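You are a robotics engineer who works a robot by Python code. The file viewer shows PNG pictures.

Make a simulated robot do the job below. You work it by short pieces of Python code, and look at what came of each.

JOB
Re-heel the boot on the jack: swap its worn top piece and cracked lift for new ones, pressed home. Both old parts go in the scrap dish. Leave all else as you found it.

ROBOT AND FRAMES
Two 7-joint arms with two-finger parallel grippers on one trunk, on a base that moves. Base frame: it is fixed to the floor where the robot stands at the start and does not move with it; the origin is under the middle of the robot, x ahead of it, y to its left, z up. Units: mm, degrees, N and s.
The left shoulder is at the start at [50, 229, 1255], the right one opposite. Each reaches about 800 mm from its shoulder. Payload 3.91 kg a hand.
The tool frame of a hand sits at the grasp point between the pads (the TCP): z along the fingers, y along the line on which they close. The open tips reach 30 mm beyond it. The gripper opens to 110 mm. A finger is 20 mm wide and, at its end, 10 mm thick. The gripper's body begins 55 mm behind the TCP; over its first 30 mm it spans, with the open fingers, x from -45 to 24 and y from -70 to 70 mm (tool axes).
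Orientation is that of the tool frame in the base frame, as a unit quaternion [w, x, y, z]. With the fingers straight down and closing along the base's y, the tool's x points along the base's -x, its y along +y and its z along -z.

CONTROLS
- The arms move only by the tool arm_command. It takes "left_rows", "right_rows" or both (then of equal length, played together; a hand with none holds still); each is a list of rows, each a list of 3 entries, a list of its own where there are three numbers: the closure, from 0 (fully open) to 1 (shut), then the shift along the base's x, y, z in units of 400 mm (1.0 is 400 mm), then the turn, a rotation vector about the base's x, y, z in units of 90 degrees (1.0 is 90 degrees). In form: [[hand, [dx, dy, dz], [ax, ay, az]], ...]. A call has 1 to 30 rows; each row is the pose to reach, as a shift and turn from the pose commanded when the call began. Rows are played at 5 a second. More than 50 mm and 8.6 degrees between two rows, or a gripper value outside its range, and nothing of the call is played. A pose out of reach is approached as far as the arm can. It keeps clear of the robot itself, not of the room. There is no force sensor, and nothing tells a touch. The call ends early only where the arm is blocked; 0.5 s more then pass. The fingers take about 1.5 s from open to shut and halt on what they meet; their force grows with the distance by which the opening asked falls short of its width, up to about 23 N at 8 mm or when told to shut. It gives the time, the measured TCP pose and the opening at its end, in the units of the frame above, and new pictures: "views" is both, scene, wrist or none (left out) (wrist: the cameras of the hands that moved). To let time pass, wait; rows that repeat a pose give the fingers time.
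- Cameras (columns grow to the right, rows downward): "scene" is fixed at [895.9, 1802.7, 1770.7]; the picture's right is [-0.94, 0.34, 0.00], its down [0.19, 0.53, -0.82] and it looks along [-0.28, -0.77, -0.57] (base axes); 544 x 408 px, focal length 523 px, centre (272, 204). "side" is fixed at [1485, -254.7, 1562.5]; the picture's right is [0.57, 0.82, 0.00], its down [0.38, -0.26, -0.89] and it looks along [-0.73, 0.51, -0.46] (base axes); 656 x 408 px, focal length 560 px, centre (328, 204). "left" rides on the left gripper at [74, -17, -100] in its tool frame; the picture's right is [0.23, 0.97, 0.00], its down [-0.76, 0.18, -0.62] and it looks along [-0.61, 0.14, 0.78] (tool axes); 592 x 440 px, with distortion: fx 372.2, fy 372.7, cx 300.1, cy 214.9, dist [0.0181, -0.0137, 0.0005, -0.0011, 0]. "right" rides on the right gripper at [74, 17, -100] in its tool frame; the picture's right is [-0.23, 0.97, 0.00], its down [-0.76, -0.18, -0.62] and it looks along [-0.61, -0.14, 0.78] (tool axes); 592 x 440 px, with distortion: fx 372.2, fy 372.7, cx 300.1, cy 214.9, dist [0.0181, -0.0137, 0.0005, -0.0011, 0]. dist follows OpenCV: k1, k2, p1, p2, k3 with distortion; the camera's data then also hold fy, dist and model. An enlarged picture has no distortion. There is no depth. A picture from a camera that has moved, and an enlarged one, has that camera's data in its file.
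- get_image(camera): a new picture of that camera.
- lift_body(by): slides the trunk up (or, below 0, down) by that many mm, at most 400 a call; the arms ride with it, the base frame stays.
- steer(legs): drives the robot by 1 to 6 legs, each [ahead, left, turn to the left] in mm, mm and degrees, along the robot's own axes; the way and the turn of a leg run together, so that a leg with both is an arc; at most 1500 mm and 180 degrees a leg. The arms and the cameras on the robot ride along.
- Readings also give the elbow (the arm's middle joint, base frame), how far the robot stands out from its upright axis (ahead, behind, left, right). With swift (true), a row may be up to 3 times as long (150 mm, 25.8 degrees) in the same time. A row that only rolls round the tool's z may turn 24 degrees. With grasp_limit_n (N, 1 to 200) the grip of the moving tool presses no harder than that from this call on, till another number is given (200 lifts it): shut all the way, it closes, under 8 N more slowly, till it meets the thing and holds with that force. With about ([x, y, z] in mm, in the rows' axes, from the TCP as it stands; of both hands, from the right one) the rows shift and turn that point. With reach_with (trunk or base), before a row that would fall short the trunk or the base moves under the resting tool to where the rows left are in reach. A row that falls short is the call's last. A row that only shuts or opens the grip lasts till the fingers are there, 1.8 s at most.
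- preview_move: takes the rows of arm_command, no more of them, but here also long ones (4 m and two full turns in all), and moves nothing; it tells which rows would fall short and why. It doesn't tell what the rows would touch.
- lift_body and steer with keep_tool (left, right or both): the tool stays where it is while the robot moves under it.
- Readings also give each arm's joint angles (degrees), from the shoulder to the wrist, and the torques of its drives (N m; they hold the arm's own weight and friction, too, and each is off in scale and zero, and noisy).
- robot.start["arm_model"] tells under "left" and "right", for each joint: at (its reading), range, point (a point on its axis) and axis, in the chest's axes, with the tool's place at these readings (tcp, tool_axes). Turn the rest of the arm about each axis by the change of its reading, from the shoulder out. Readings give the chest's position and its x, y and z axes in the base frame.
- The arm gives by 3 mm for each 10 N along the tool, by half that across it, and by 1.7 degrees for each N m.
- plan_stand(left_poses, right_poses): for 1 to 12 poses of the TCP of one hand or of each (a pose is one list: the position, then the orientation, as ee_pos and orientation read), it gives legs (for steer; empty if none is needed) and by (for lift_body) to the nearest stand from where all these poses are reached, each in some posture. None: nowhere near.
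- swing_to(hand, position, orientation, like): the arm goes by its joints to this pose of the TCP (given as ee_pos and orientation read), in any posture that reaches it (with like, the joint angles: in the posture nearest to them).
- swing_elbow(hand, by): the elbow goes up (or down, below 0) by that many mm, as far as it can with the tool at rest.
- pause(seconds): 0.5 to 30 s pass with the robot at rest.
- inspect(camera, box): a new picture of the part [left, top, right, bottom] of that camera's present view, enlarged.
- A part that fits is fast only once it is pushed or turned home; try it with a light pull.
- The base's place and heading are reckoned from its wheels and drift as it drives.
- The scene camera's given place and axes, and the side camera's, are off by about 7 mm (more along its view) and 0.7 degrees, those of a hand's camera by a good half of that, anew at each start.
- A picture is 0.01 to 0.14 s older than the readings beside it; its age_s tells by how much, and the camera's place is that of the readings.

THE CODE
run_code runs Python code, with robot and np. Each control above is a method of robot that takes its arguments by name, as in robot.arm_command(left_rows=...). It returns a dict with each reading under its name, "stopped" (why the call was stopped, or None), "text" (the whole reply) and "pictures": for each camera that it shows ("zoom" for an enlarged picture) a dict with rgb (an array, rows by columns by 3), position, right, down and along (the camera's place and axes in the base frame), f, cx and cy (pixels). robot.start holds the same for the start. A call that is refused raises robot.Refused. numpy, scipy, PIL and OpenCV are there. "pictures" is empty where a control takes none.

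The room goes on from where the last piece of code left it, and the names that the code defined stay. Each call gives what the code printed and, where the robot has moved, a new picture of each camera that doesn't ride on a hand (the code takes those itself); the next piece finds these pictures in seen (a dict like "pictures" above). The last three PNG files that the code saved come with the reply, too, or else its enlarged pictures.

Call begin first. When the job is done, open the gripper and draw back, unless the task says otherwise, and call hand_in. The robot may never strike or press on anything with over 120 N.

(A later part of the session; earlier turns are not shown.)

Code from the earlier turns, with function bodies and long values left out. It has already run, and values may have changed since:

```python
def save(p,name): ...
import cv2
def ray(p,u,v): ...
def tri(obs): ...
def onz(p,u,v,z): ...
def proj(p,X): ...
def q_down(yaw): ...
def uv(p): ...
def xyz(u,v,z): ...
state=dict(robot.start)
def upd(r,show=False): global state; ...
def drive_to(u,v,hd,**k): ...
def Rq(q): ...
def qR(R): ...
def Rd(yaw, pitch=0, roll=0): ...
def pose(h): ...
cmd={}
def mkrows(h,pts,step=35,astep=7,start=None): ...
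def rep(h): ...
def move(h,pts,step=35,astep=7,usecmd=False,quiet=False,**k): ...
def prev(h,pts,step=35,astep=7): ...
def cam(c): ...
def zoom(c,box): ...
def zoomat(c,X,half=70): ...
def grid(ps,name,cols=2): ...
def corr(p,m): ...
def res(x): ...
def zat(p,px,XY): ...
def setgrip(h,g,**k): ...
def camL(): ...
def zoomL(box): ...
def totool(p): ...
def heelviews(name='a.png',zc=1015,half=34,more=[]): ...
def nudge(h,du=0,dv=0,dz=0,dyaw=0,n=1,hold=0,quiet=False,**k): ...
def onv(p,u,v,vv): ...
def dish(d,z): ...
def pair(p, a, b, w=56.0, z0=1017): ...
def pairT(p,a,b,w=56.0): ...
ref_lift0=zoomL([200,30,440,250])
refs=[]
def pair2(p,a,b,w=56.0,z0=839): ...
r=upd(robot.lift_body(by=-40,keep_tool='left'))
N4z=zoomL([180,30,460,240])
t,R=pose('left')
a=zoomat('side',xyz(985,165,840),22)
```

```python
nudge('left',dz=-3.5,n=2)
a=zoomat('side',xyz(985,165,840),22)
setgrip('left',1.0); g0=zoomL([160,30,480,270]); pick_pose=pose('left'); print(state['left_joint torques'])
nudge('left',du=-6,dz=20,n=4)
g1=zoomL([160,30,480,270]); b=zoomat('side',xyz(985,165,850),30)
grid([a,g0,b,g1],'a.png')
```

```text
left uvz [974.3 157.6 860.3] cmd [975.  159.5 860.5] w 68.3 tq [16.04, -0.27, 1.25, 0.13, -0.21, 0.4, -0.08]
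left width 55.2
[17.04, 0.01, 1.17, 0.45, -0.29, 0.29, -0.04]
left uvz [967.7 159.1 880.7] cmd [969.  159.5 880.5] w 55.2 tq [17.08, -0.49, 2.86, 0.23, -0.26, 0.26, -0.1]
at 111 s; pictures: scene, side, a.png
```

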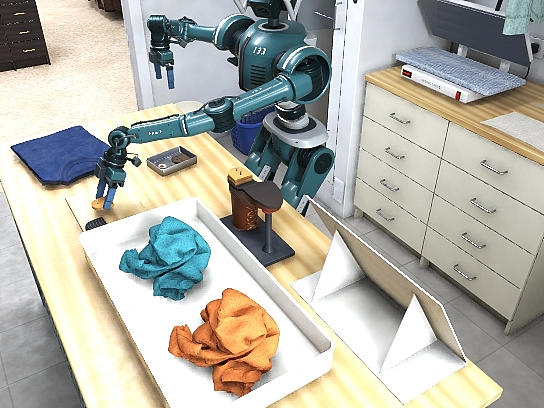

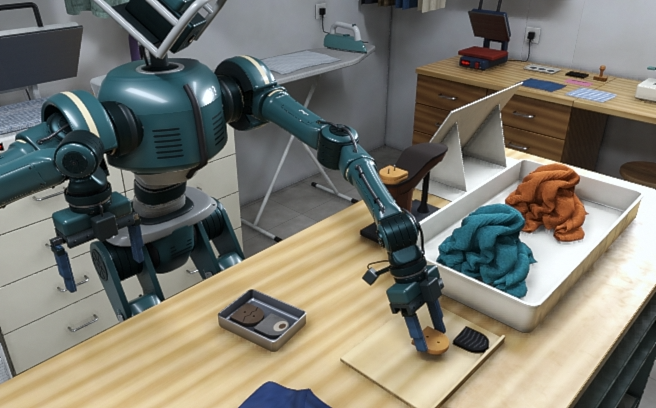

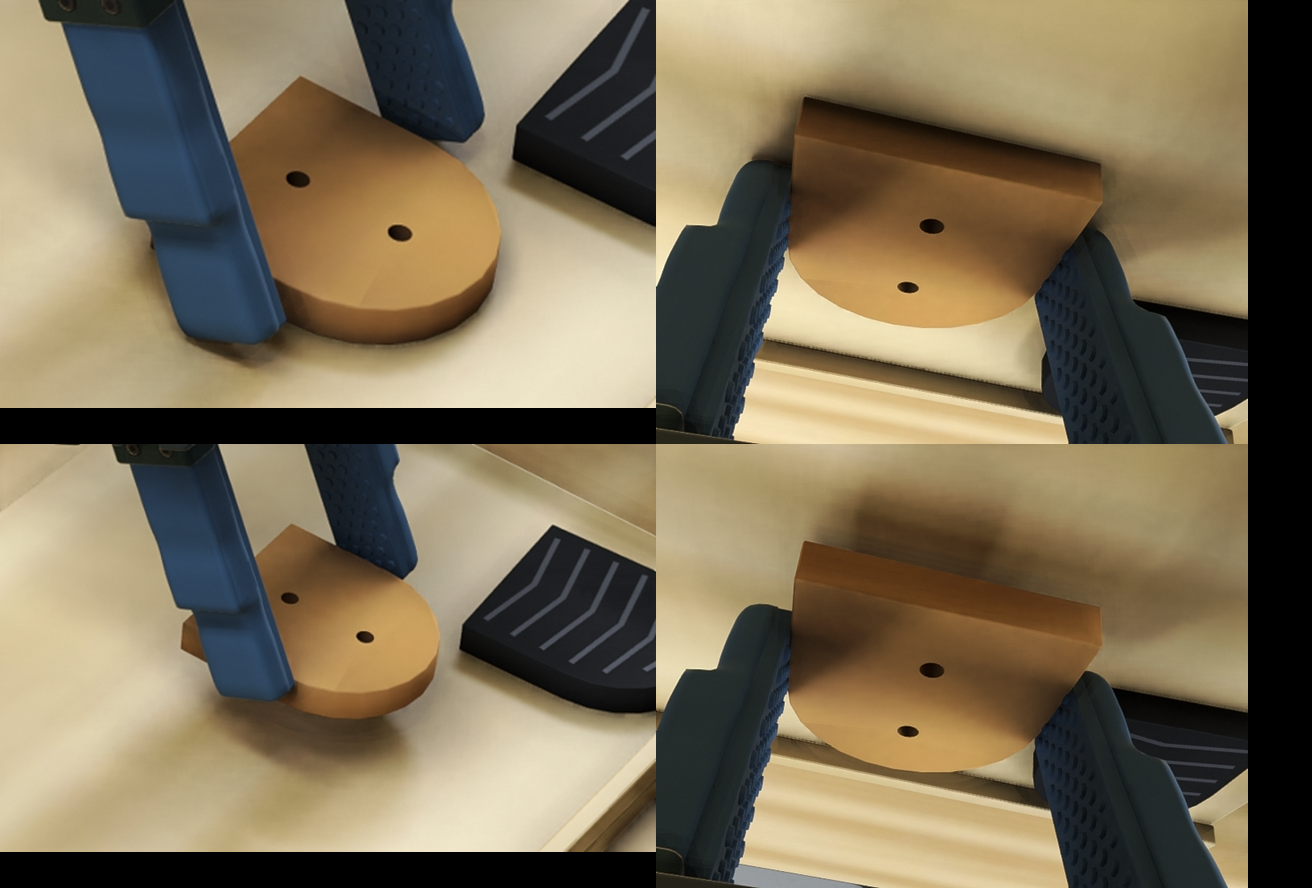

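```python
move('left',[(xyz(900,160,910),None)]); print(uv(np.array(state['left_elbow'])))
r=upd(robot.lift_body(by=90,keep_tool='left')); print(r['stopped'],state['chest position'],uv(np.array(state['left_elbow'])))
Rp=Rd(0,25)
move('left',[(xyz(765,160,900),Rp),(xyz(765,160,866),None)]); print(uv(np.array(state['left_elbow'])),state['left_joint torques'])
b=zoomat('side',xyz(775,160,835),28); grid([zoomL([160,30,480,270]),b],'a.png')
```

```text
left uvz [900.  159.9 908.2] yaw 2.2 zdir [ 0.421  0.014 -0.907] w 55.2 q [83.9, 17.6, -96.4, 68.0, 66.1, -66.1, 59.6] t 112.0
[ 617.609  372.701 1132.2  ]
None [247.1, 124.7, 1259.1] [ 611.47   353.771 1181.2  ]
left uvz [764.6 159.8 867.2] yaw 0.3 zdir [ 0.421  0.007 -0.907] w 55.2 q [70.7, 25.9, -105.6, 93.0, 42.9, -63.3, 85.1] t 115.4
[ 589.338  418.919 1158.   ] [12.98, 1.09, 5.63, 1.76, -0.34, 0.07, -0.13]
at 115 s; pictures: scene, side, a.png
```

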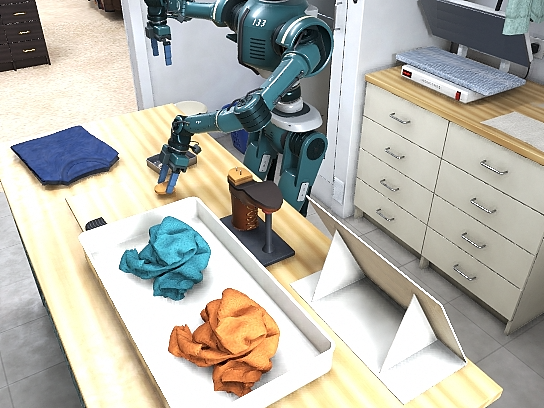

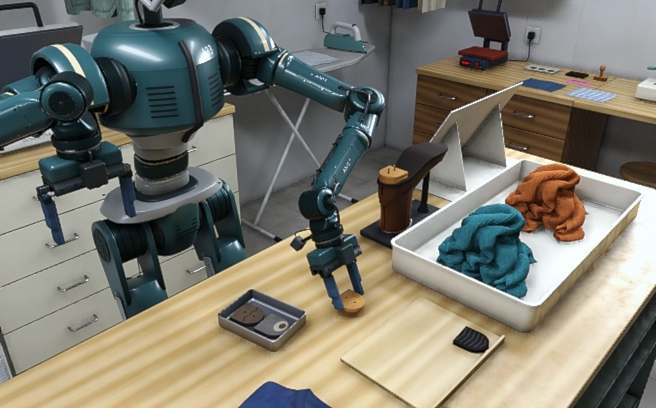

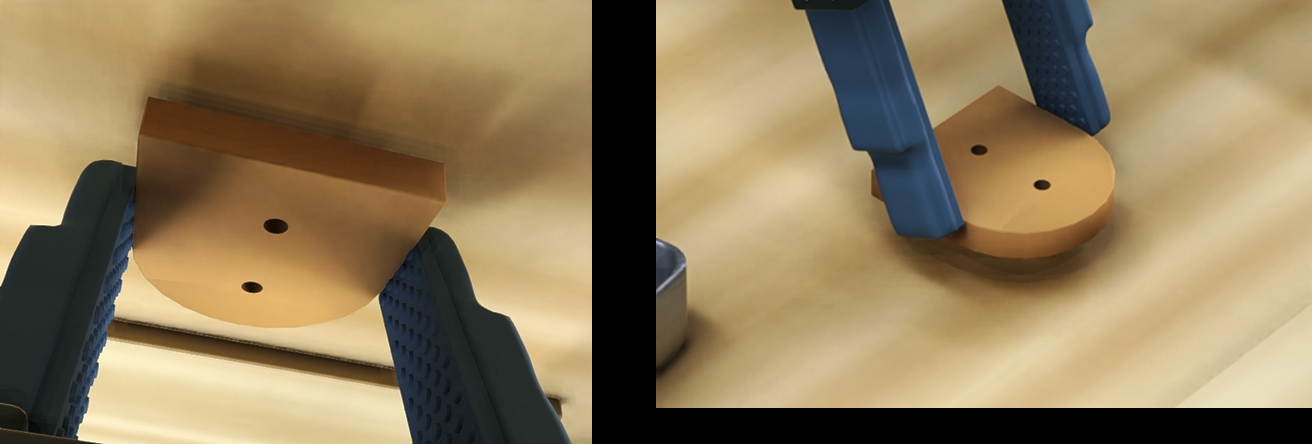

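```python
def imdiff(a,b,box):
    x0,y0,x1,y1=box
    A=cv2.cvtColor(np.asarray(a['rgb']).astype(np.uint8),cv2.COLOR_RGB2GRAY)[y0:y1,x0:x1].astype(np.float32)
    B=cv2.cvtColor(np.asarray(b['rgb']).astype(np.uint8),cv2.COLOR_RGB2GRAY)[y0:y1,x0:x1].astype(np.float32)
    return np.round(cv2.phaseCorrelate(A,B,cv2.createHanningWindow(A.shape[::-1],cv2.CV_32F))[0],1)
nudge('left',dz=-6,n=2)
ims=[]
for i in range(2):
    nudge('left',dz=-2.5); ims+=[zoomL([160,30,480,270]),zoomat('side',xyz(775,160,830),20)]
grid(ims,'a.png')
```

```text
left uvz [764.2 159.3 860.8] cmd [765. 160. 860.] w 55.2 tq [12.08, 0.24, 5.1, 1.61, -0.4, 0.02, -0.07]
left uvz [764.  159.8 859.5] cmd [765.  160.  857.5] w 55.2 tq [12.04, 0.44, 5.11, 1.06, -0.44, 0.04, -0.03]
left uvz [764.4 158.6 856.2] cmd [765. 160. 855.] w 55.2 tq [11.99, 0.26, 5.19, 1.18, -0.44, 0.08, -0.04]
at 117 s; pictures: scene, side, a.png
```

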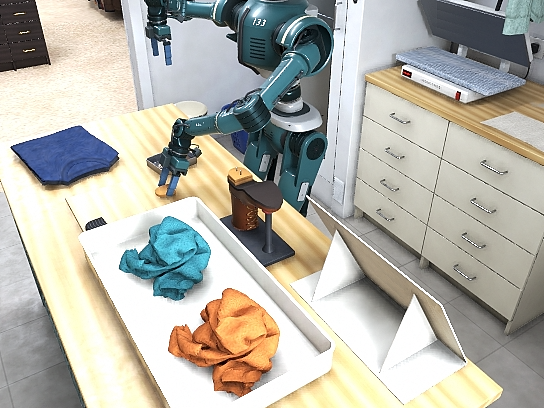

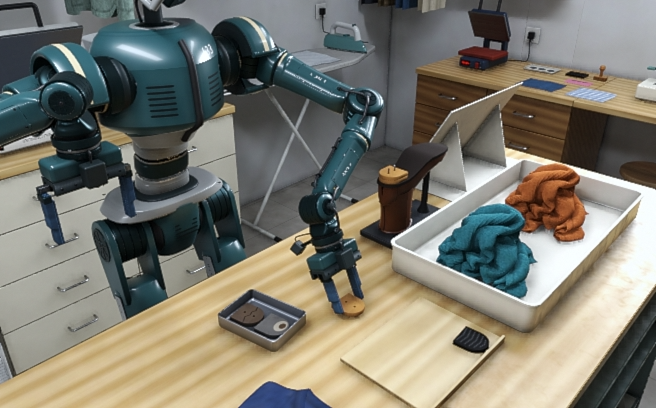

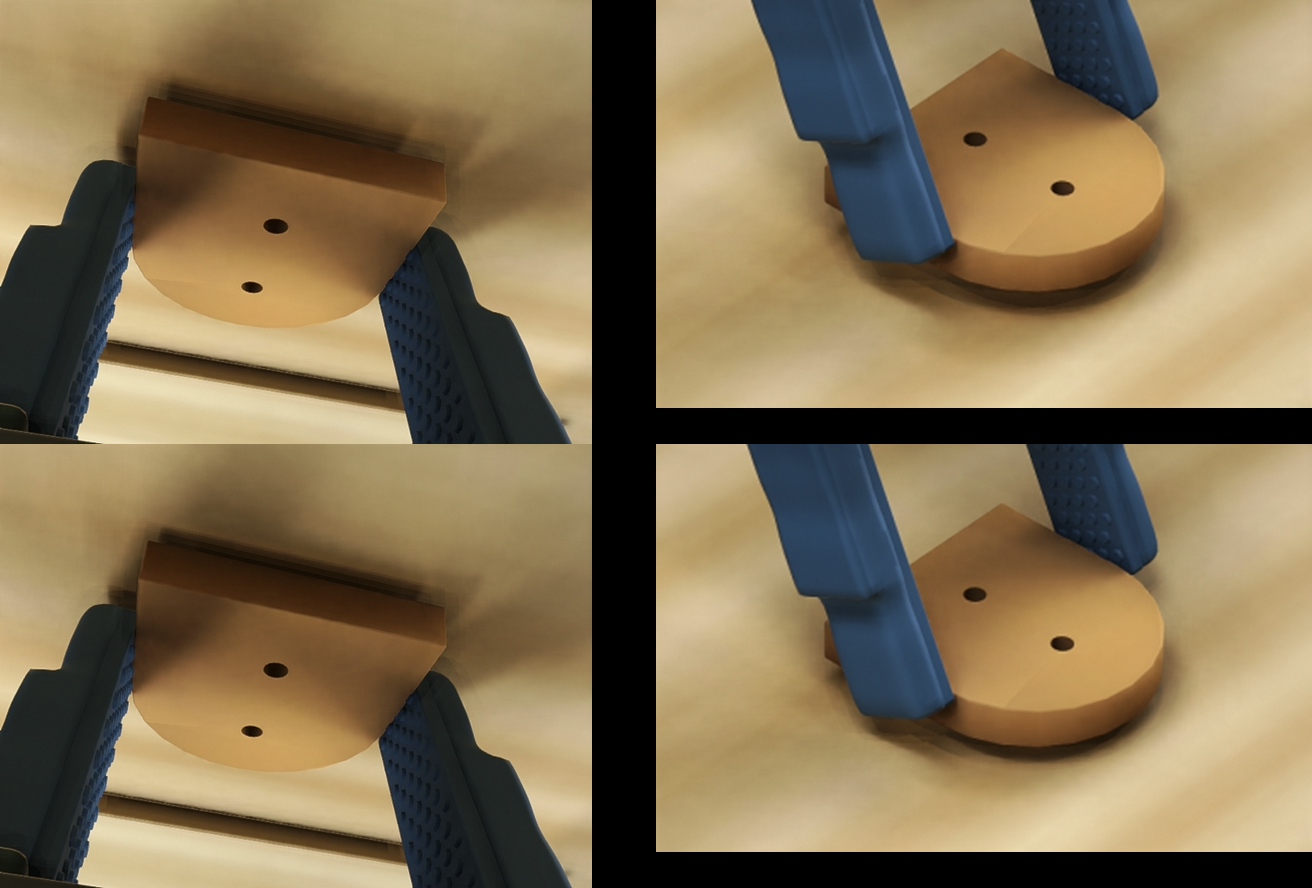

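```python
nudge('left',dz=-2.8); a=zoomL([160,30,480,270]); print(state['left_joint torques']); put_pose=pose('left')
setgrip('left',1-70/110); b=zoomL([160,30,480,270])
nudge('left',dz=25,n=3)
move('left',[(xyz(777,160,885),Rd(0))],step=15)
c=zoomL([200,30,440,250]); d=zoomat('side',xyz(775,160,830),24)
grid([a,b,c,d],'a.png')
```

```text
left uvz [764.3 159.9 853.7] cmd [765.  160.  852.2] w 55.2 tq [12.26, 0.26, 5.18, 1.19, -0.38, 0.06, -0.08]
[12.26, 0.26, 5.18, 1.19, -0.38, 0.06, -0.08]
left width 69.9
left uvz [763.3 159.5 878.4] cmd [765.  160.  877.2] w 69.9 tq [12.84, 1.06, 5.48, 1.61, -0.28, -0.07, -0.12]
left uvz [779.  160.3 884.8] yaw -0.2 zdir [-0.001 -0.012 -1.   ] w 69.9 q [74.1, 20.0, -99.5, 73.1, 79.8, -71.1, 55.7] t 120.7
at 121 s; pictures: scene, side, a.png
```

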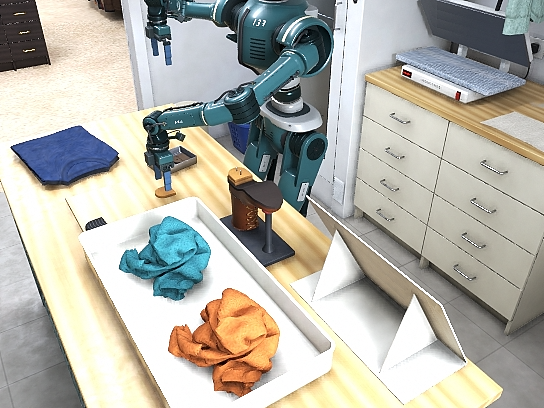

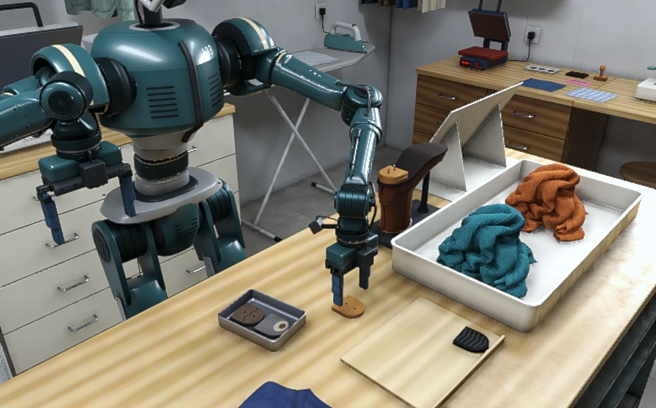

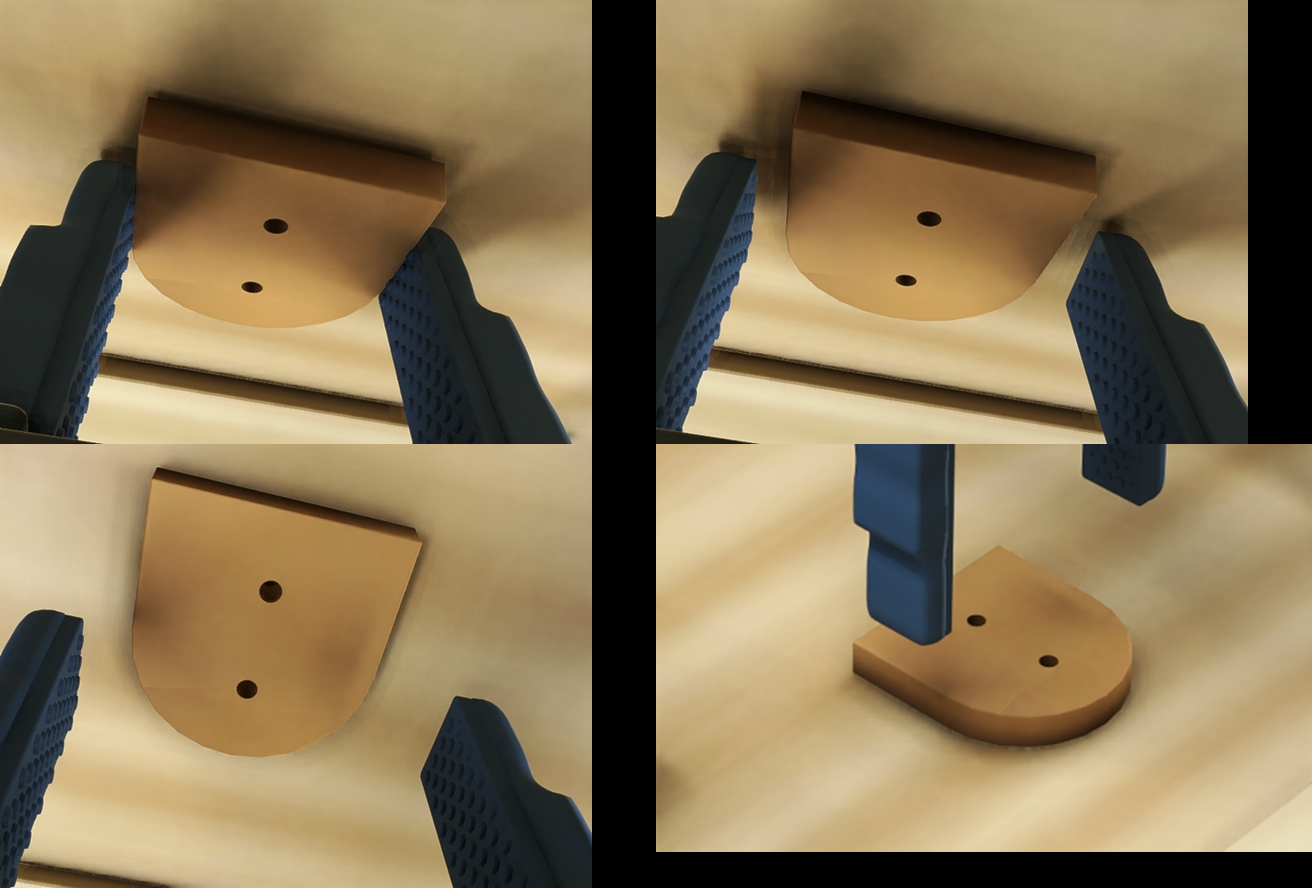

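```python
print('ref',pairT(ref_lift0,(138,96),(457,168)))
print('now',pairT(c,(152,33),(422,99)),pair2(c,(152,33),(422,99),z0=830))
q=totool(ref_lift0); print([onz(q,*a,23.3).round(1) for a in [(278,222),(249,328)]])
print(uv(cmd['left'][0]))
```

```text
ref (array([27.1 ,  0.2 , 27.04]), 0.05)
now (array([31.04, -1.54, 56.74]), -0.14) (array([747.91, 158.13, 827.92]), -0.1)
[array([11.9, -0.4, 23.3]), array([-11.8,  -0.4,  23.3])]
[777. 160. 885.]
at 121 s; pictures: none, as the robot has not moved
```

```python
nudge('left',du=-3.9,dv=-1.7,dz=-20,n=3)
nudge('left',dz=-9,n=3)
c=zoomL([200,30,440,250]); d=zoomat('side',xyz(775,160,830),20)
grid([ref_lift0,c,d],'a.png')
```

```text
left uvz [774.2 158.5 865.5] cmd [773.1 158.3 865. ] w 69.9 tq [13.71, 0.88, 4.7, 0.99, -0.07, 0.01, -0.05]
left uvz [774.6 158.9 856.6] cmd [773.1 158.3 856. ] w 69.9 tq [13.57, -0.17, 4.57, 0.99, -0.13, 0.06, -0.04]
at 123 s; pictures: scene, side, a.png
```

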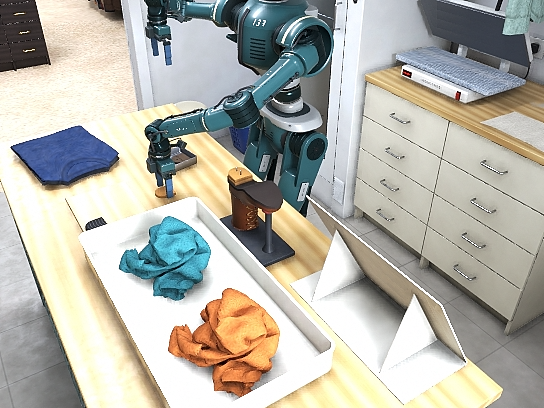

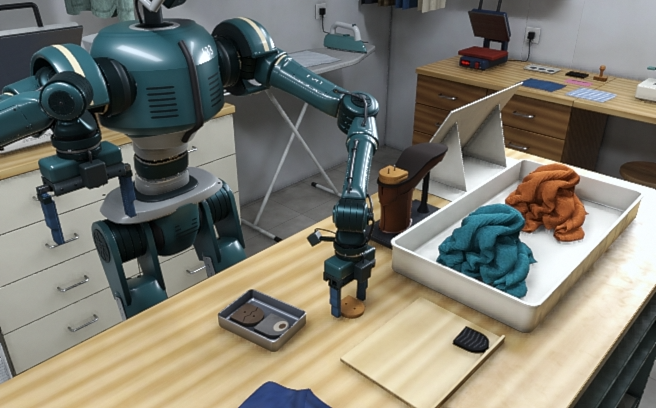

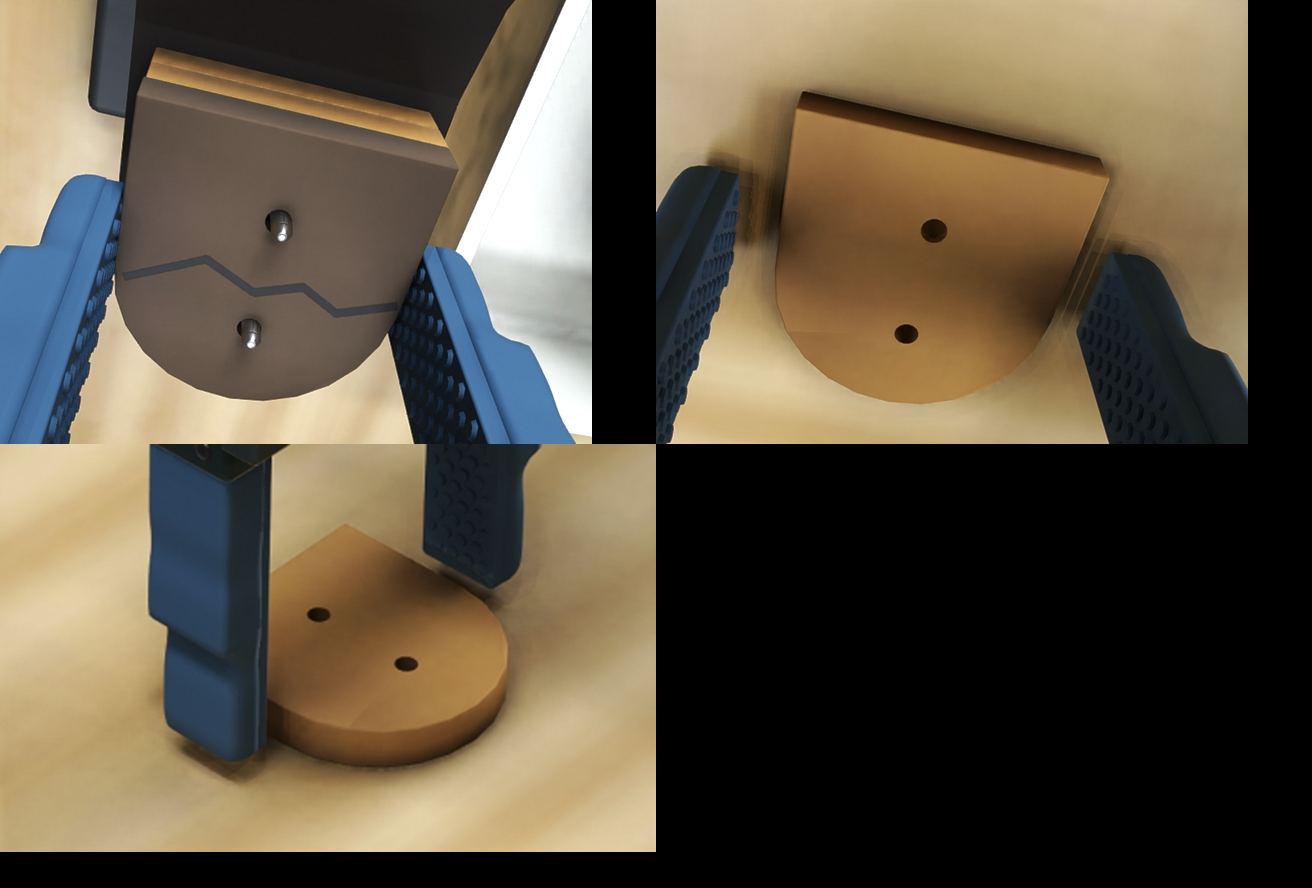

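```python
m,_=pairT(c,(140,108),(454,178)); print(m,_)
e=m-np.array([27.1,0.2,27.04]); print(e)
nudge('left',du=float(-e[0]),dv=float(e[1]),dz=float(-min(e[2],3)),n=2)
setgrip('left',1.0); print(state['left_joint torques'])
c=zoomL([200,30,440,250]); d=zoomat('side',xyz(775,160,830),20); regrip_cmd=cmd['left']
nudge('left',dz=30,n=3)
c2=zoomL([200,30,440,250])
grid([ref_lift0,c,d,c2],'a.png')
```

```text
[25.76 -0.4  27.99] 0.07
[-1.34 -0.6   0.95]
left uvz [775.9 158.4 856. ] cmd [774.4 157.7 855. ] w 69.9 tq [13.36, -0.1, 4.94, 0.72, 0.08, -0.05, -0.12]
left width 55.1
[13.64, 0.21, 4.64, 0.74, -0.02, 0.01, -0.09]
left uvz [775.3 158.3 885.1] cmd [774.4 157.7 885. ] w 55.1 tq [14.24, 0.26, 5.19, 0.37, 0.01, -0.09, -0.06]
at 125 s; pictures: scene, side, a.png
```

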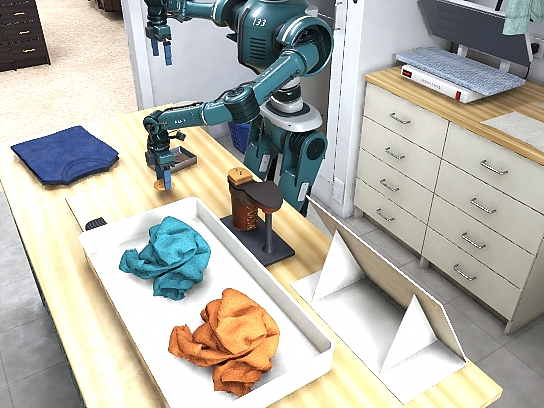

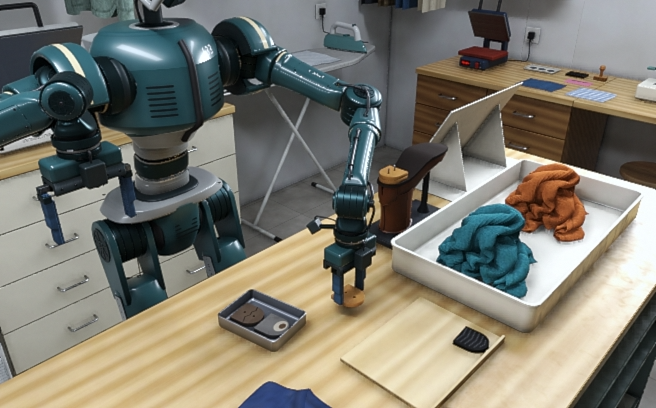

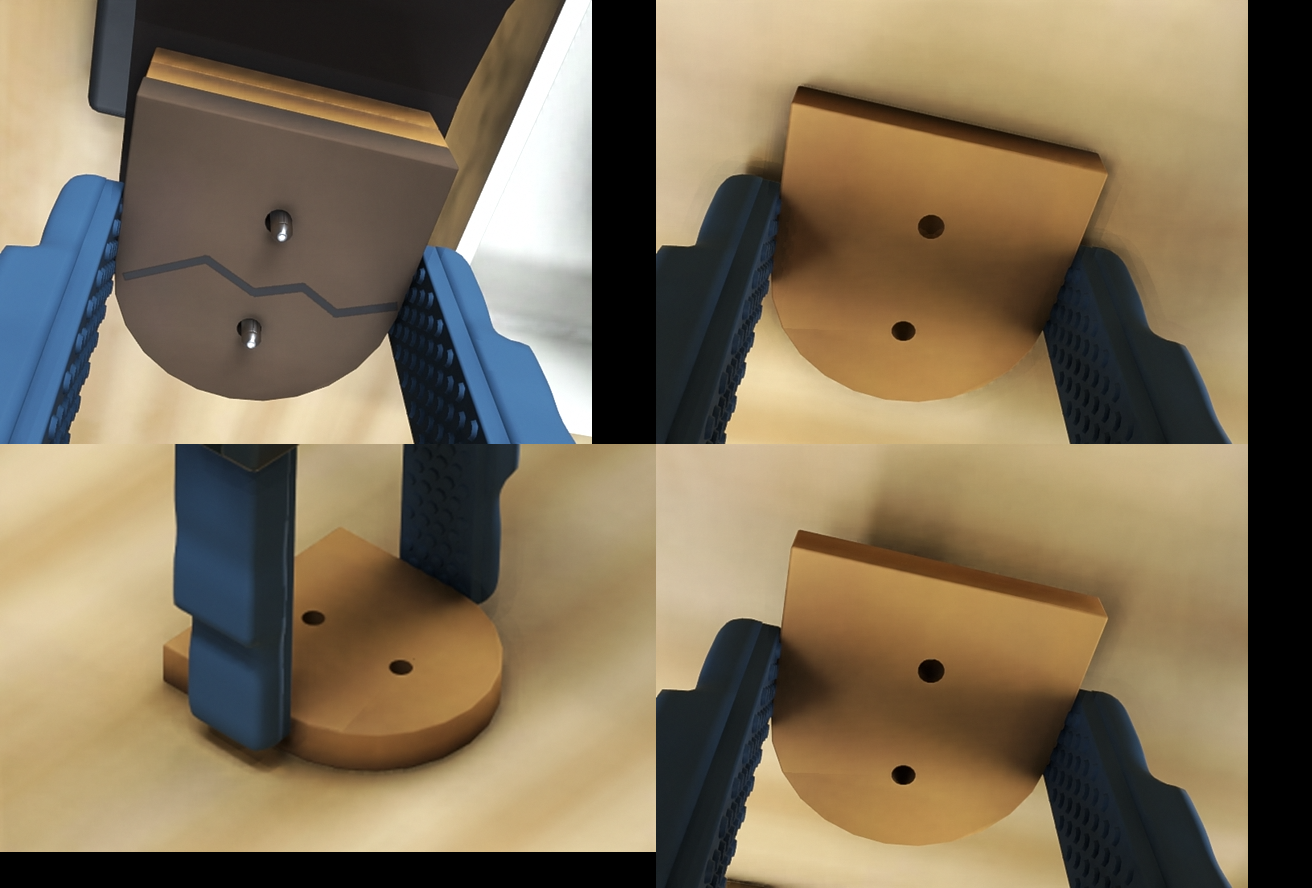

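```python
print(pairT(c2,(136,102),(452,174)))
new_lift=c2
move('left',[(xyz(760,170,1000),None),(xyz(700,260,1110),Rd(-30)),(xyz(654.5,449.5,1110),Rd(-89.8))])
move('left',[(xyz(654.3,448.8,1075),Rd(-89.8))],step=12)
move('left',[(xyz(654.3,448.8,1064),Rd(-89.8))],step=5)
def hv3(): return zoomL([200,30,440,250]),zoomat('side',xyz(660,452,1015),18),zoomat('scene',xyz(665,460,1020),18)
h=hv3(); print(uv(refs[2][3][0]), state['left_joint torques'])
grid([refs[2][0],h[0],refs[2][1],h[1],refs[2][2],h[2]],'a.png')
```

```text
(array([27.14, -0.93, 28.1 ]), 0.03)
left uvz [ 655.5  448.4 1109.2] yaw -89.7 zdir [ 0.01   0.003 -1.   ] w 55.1 q [92.6, 79.3, -85.8, 113.4, 92.7, -95.7, -55.4] t 129.5
left uvz [ 654.7  448.2 1075.7] yaw -89.7 zdir [-0.007  0.002 -1.   ] w 55.1 q [88.4, 79.3, -87.8, 113.4, 90.1, -91.0, -55.6] t 130.5
left uvz [ 653.3  449.5 1061.8] yaw -89.7 zdir [-0.    -0.003 -1.   ] w 55.1 q [87.0, 79.8, -88.4, 113.6, 89.1, -88.8, -55.9] t 131.5
[ 653.908  449.259 1063.3  ] [7.18, 1.46, 5.48, 0.15, -0.11, 0.01, -0.05]
at 132 s; pictures: scene, side, a.png
```

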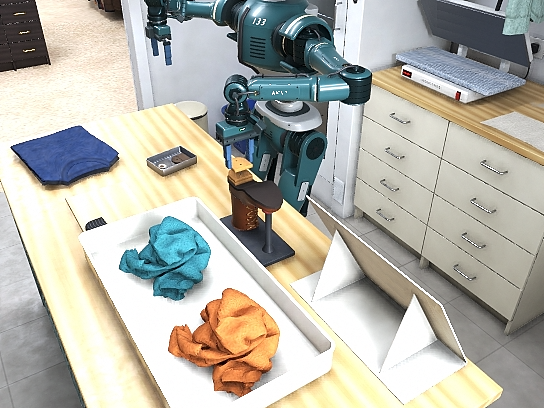

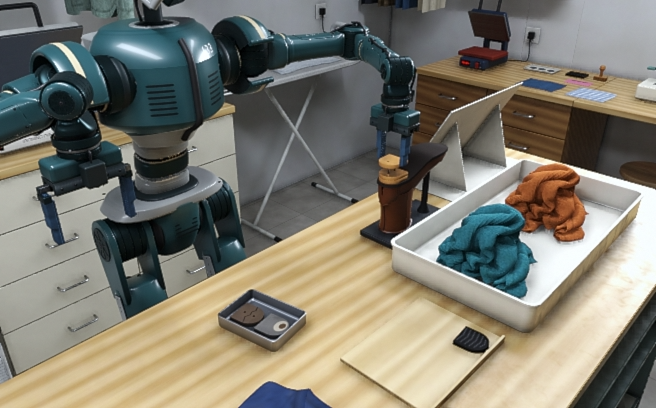

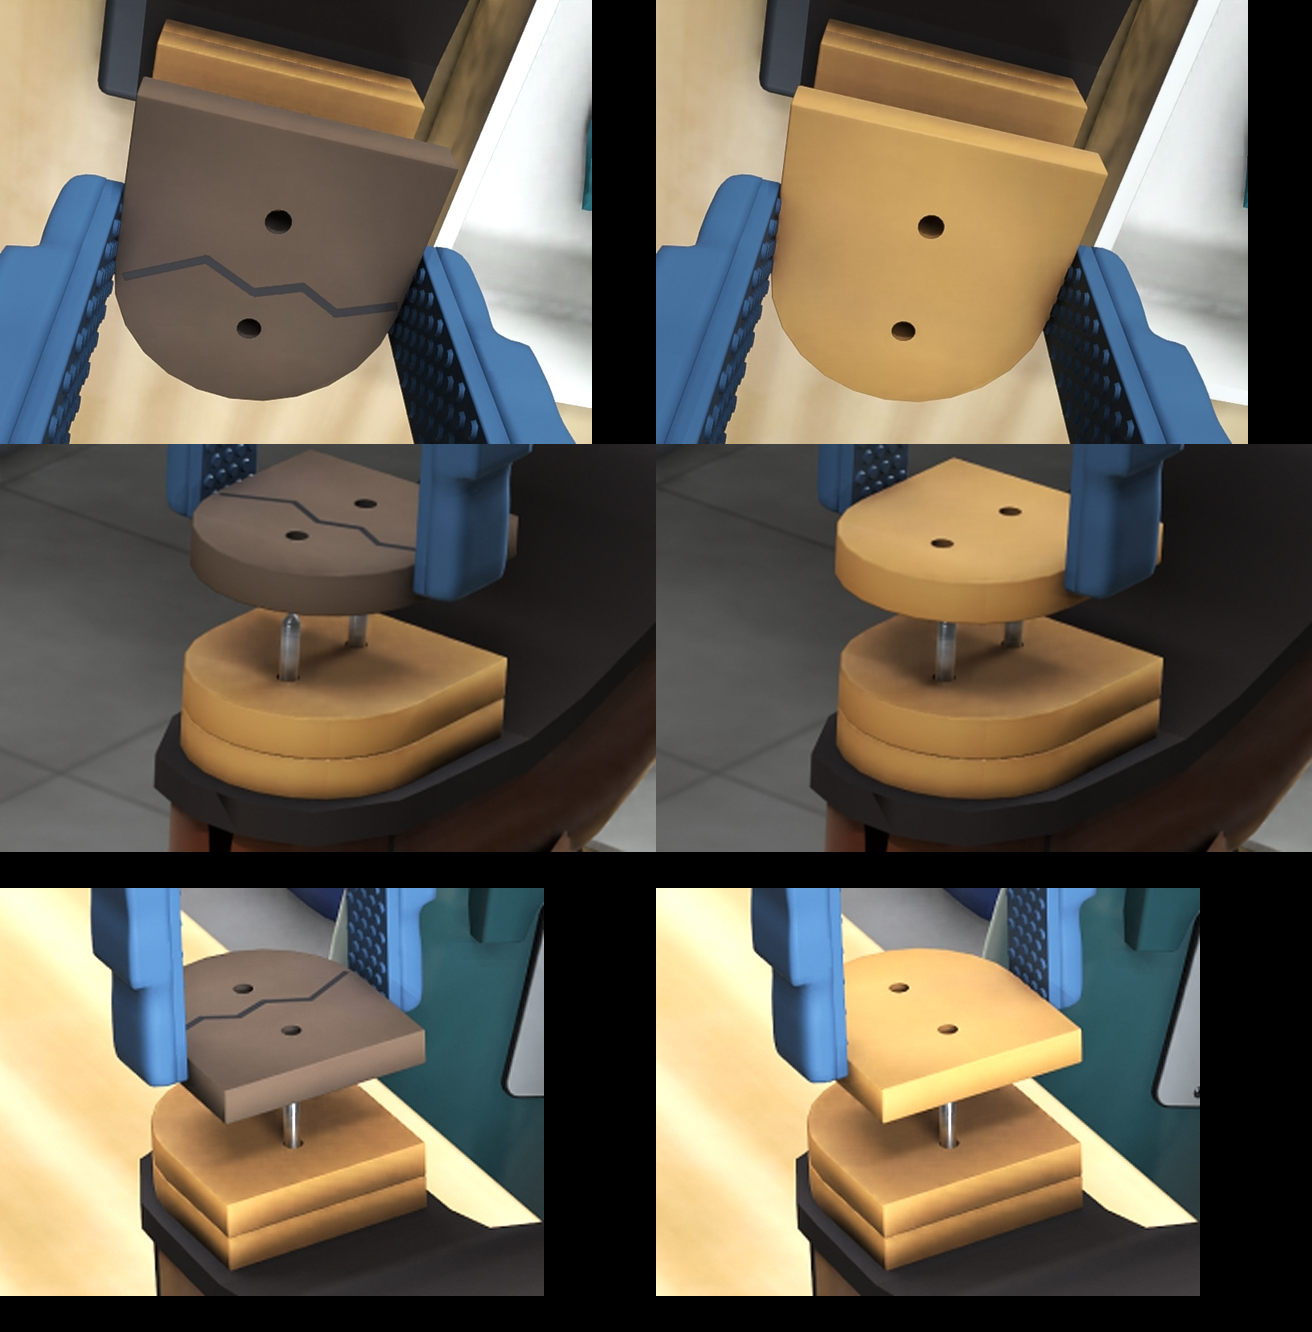

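```python
s_,c_=h[1],h[2]
print('pin base front',uv(tri([(s_,357,201),(c_,292,256)])[0]))
print('new hole front',uv(tri([(s_,354,67),(c_,291,141)])[0]),'back',uv(tri([(s_,286,99),(c_,243,100)])[0]))
print('old hole front',uv(tri([(s_,365,59),(c_,291,142)])[0]),'back',uv(tri([(s_,297,91),(c_,243,100)])[0]))
print('base corner +u',uv(tri([(s_,507,213),(c_,228,318)])[0]),'held',uv(tri([(s_,507,80),(c_,227,202)])[0]))
print('held -u corner',uv(tri([(s_,298,14),(c_,426,141)])[0]))
print('wrist: base',pairT(h[0],(163,43),(431,105)),'ref',pairT(refs[2][0],(157,42),(424,105)),'ref18',pairT(refs[1][0],(154,50),(429,114)))
```

```text
pin base front [ 659.919  464.578 1007.441]
new hole front [ 658.149  462.83  1038.801] back [ 658.327  438.937 1038.787]
old hole front [ 659.327  465.15  1040.162] back [ 659.472  441.148 1040.242]
base corner +u [ 687.329  481.601 1007.451] held [ 685.62   480.059 1038.637]
held -u corner [ 629.929  479.792 1038.249]
wrist: base (array([28.42,  0.97, 54.83]), 0.46) ref (array([28.36, -0.38, 58.16]), 0.25) ref18 (array([29.09, -1.11, 53.18]), 0.27)
at 132 s; pictures: none, as the robot has not moved
```

```python
nudge('left',du=1.6,dv=1.5,dz=-3,n=2,hold=1)
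h=hv3(); grid([h[1],h[2],h[0]],'a.png')
```

```text
left uvz [ 655.1  451.8 1060.3] cmd [ 655.9  450.3 1061. ] w 55.1 tq [7.06, 1.62, 5.51, -0.13, -0.02, 0.04, -0.11]
at 132 s; pictures: scene, side, a.png
```

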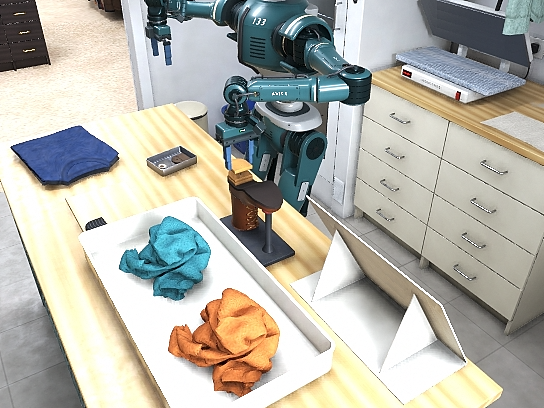

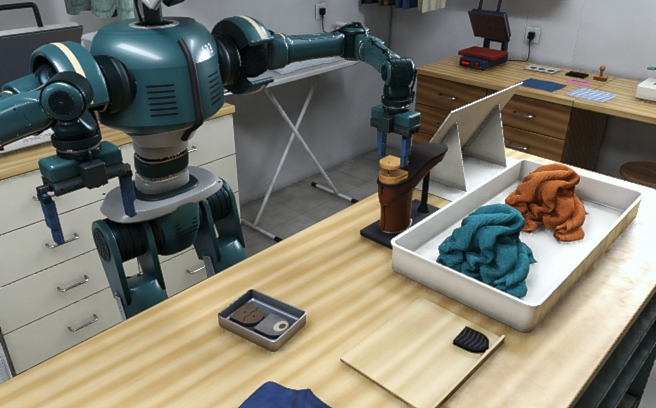

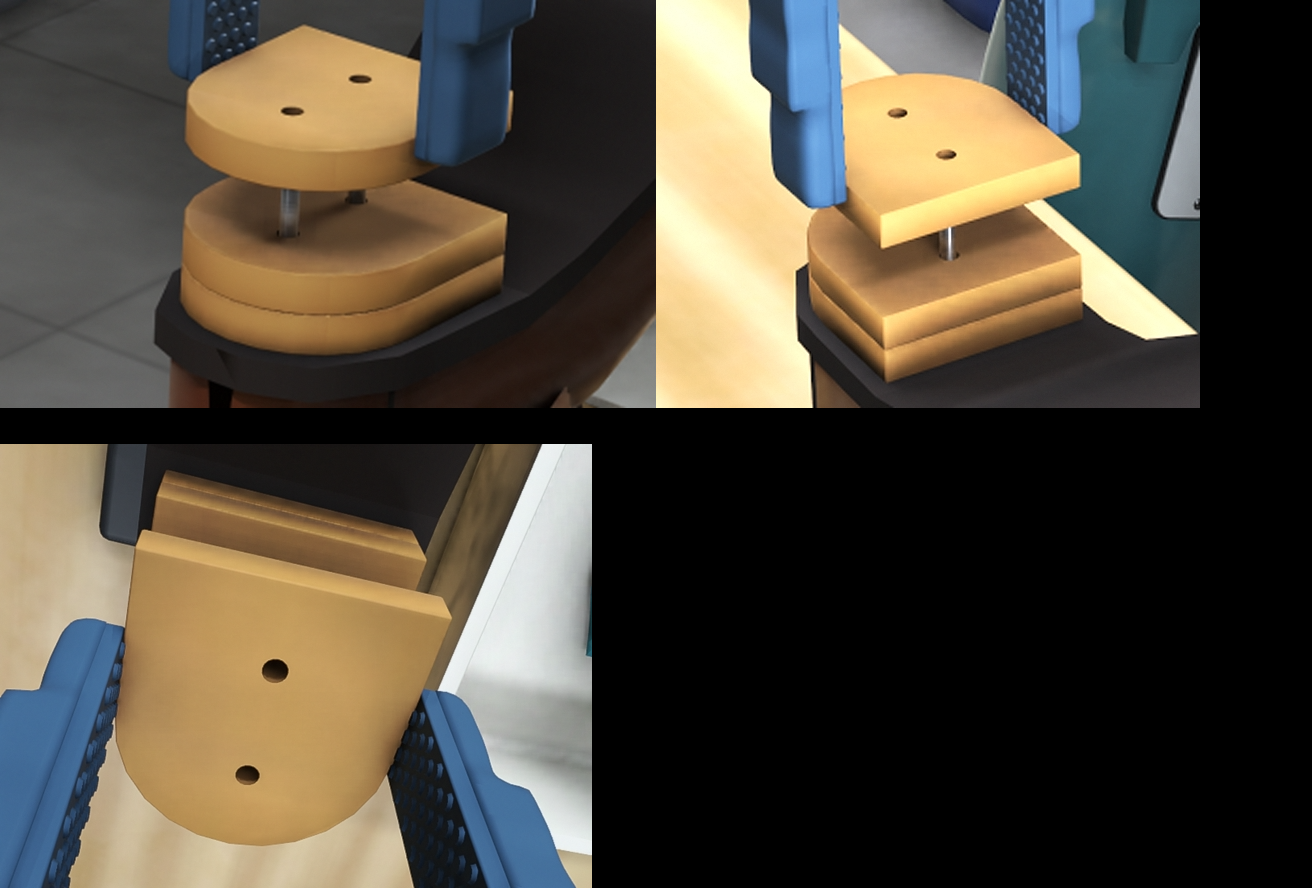

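```python
X=uv(tri([(h[1],360,79),(h[2],290,154)])[0]); print('hole front',X)
e=np.array([659.9,464.55])-X[:2]; print(e)
nudge('left',du=float(e[0]),dv=float(e[1]),dz=-1,hold=1)
for i in range(3): nudge('left',dz=-3,n=2)
h=hv3(); grid([h[1],h[2],h[0]],'a.png')
```

```text
hole front [ 659.136  463.915 1035.974]
[0.764 0.635]
left uvz [ 654.4  452.6 1060.5] cmd [ 656.7  450.9 1060. ] w 55.1 tq [7.86, 1.47, 5.75, 0.17, 0.04, -0.11, -0.11]
left uvz [ 655.8  451.1 1057.2] cmd [ 656.7  450.9 1057. ] w 55.1 tq [7.25, 0.58, 5.67, -0.05, -0.1, 0.03, -0.08]
left uvz [ 655.3  451.2 1055.1] cmd [ 656.7  450.9 1054. ] w 55.1 tq [7.04, 1.37, 5.45, 0.15, -0.14, 0.13, -0.05]
left uvz [ 655.6  450.9 1050.9] cmd [ 656.7  450.9 1051. ] w 55.1 tq [7.02, 0.98, 5.4, 0.0, -0.14, 0.06, -0.05]
at 135 s; pictures: scene, side, a.png
```

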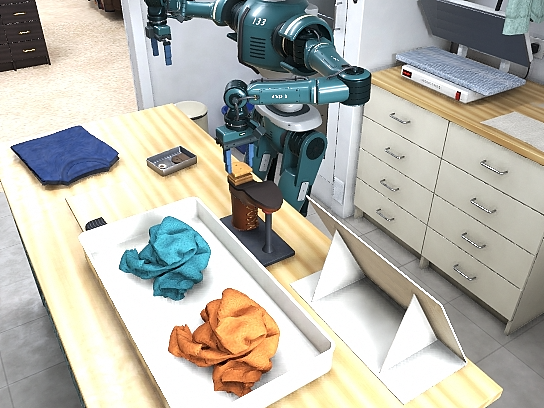

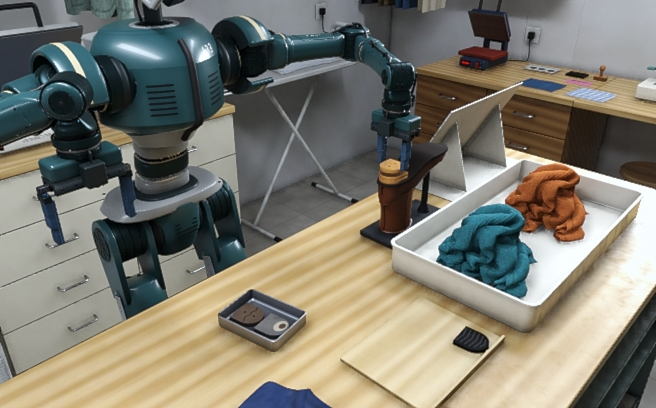

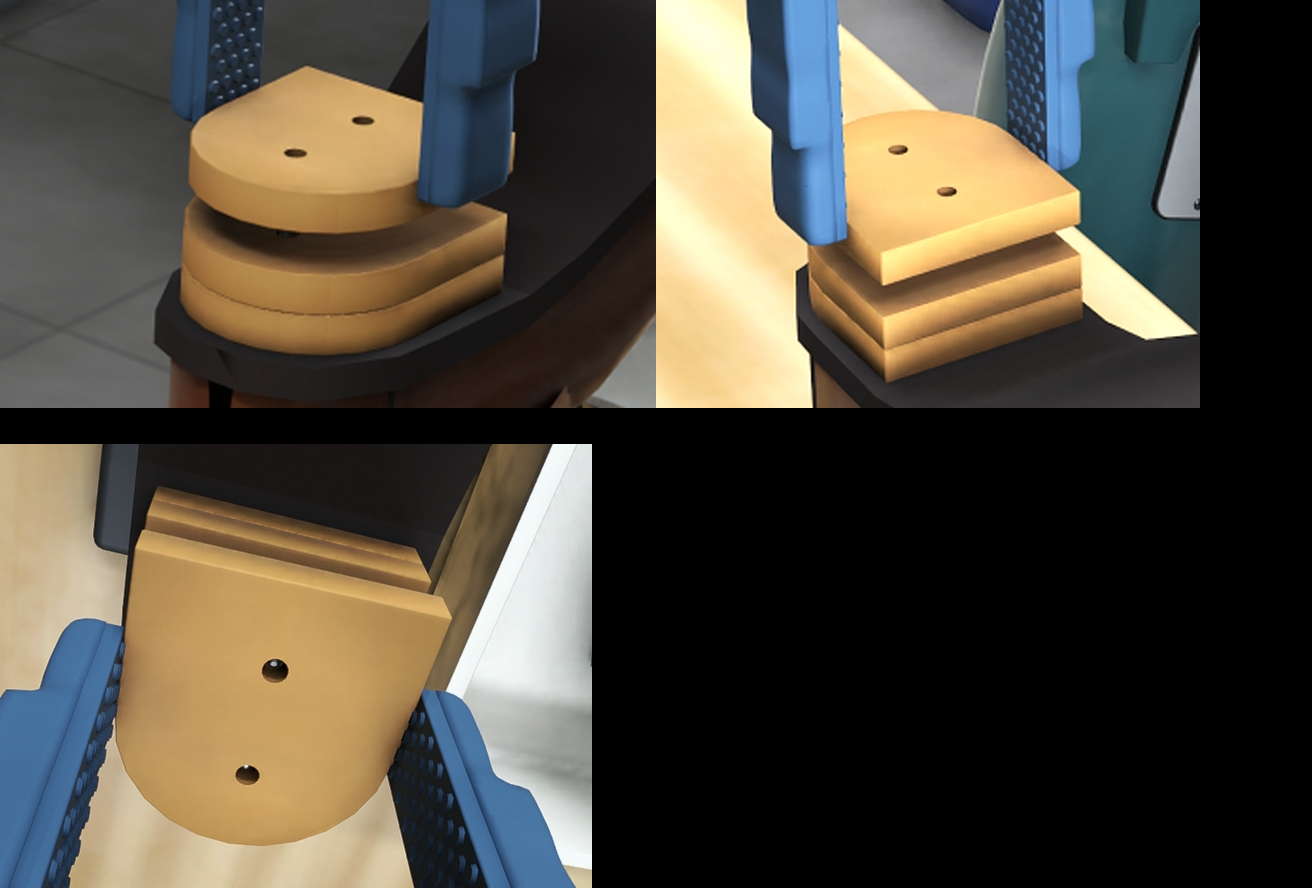

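```python
nudge('left',dz=-3,dv=-0.3,du=-0.2,n=2)
for dz in (-3,-2,-2,-2): nudge('left',dz=dz,n=2)
h=hv3(); grid([h[1],h[2],h[0]],'a.png')
```

```text
left uvz [ 654.8  451.8 1047.8] cmd [ 656.5  450.6 1048. ] w 55.1 tq [7.06, 0.9, 5.48, -0.15, -0.09, 0.08, -0.07]
left uvz [ 654.7  451.8 1045.1] cmd [ 656.5  450.6 1045. ] w 55.1 tq [7.0, 1.05, 5.41, 0.0, -0.11, 0.04, -0.06]
left uvz [ 655.5  452.3 1044.5] cmd [ 656.5  450.6 1043. ] w 55.1 tq [6.85, 1.07, 5.38, 0.3, -0.06, 0.04, -0.04]
left uvz [ 654.6  451.4 1041.2] cmd [ 656.5  450.6 1041. ] w 55.1 tq [6.64, 1.01, 4.91, -0.33, -0.13, 0.13, -0.03]
left uvz [ 654.6  451.4 1041.1] cmd [ 656.5  450.6 1039. ] w 55.1 tq [4.54, 0.78, 3.8, -0.3, -0.11, 0.3, -0.07]
at 138 s; pictures: scene, side, a.png
```

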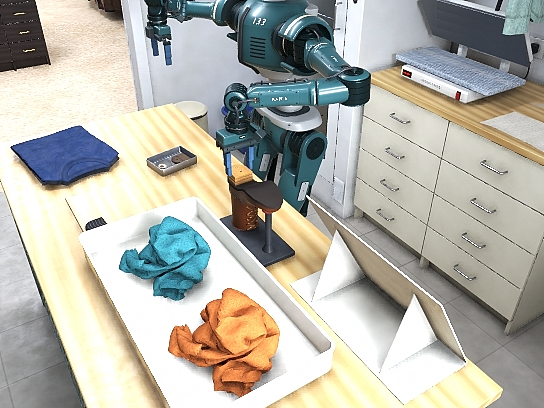

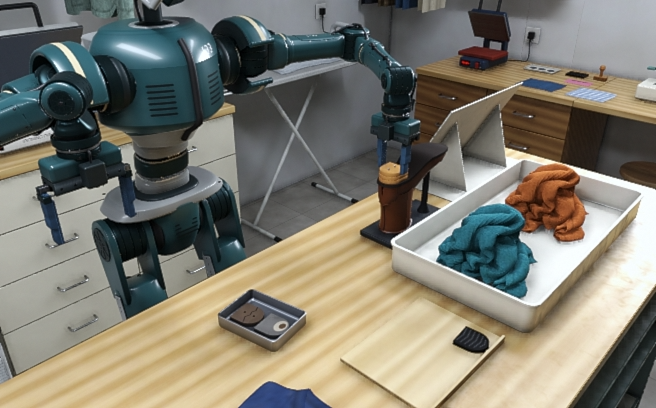

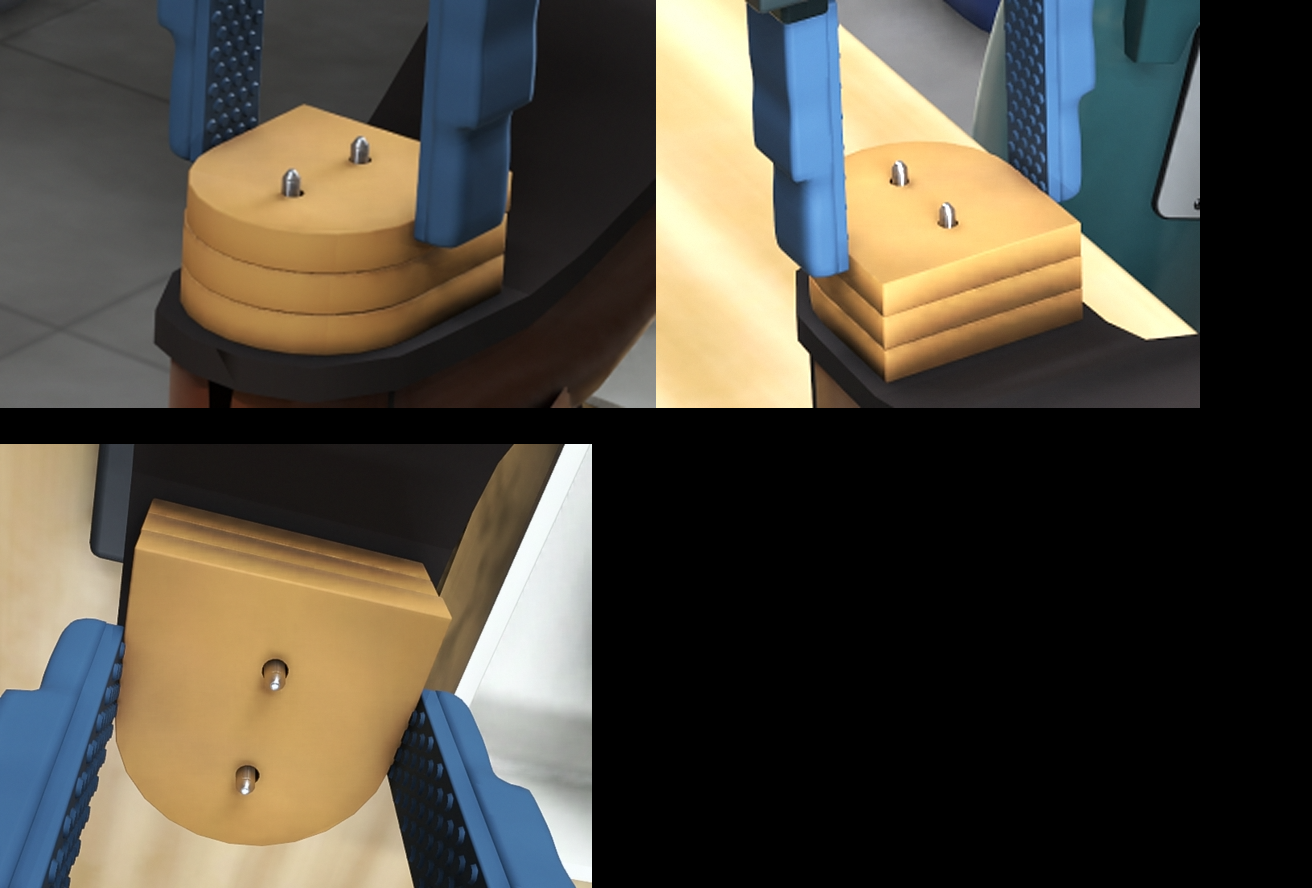

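```python
nudge('left',dz=-3,n=2,hold=2)
nudge('left',dz=5,n=2)
seat_lift_cmd=cmd['left']
setgrip('left',1-68/110)
nudge('left',dz=22,n=3)
setgrip('left',1-22/110)
nudge('left',dv=-3,dz=-12,n=3)
h=hv3(); grid([h[1],h[2],h[0]],'a.png')
```

```text
left uvz [ 654.5  451.3 1041. ] cmd [ 656.5  450.6 1036. ] w 55.1 tq [3.57, 0.36, 2.31, 0.03, -0.03, 0.44, -0.09]
left uvz [ 654.6  451.2 1041.1] cmd [ 656.5  450.6 1041. ] w 55.1 tq [6.99, 2.03, 5.07, 0.4, 0.06, -0.01, -0.07]
left width 68.2
left uvz [ 655.5  451.  1063. ] cmd [ 656.5  450.6 1063. ] w 68.2 tq [7.7, 1.34, 5.6, 0.02, 0.02, -0.07, -0.1]
left width 22.6
left uvz [ 656.1  447.7 1051.5] cmd [ 656.5  447.6 1051. ] w 22.6 tq [6.9, 1.3, 5.14, 0.14, -0.13, 0.05, -0.1]
at 143 s; pictures: scene, side, a.png
```

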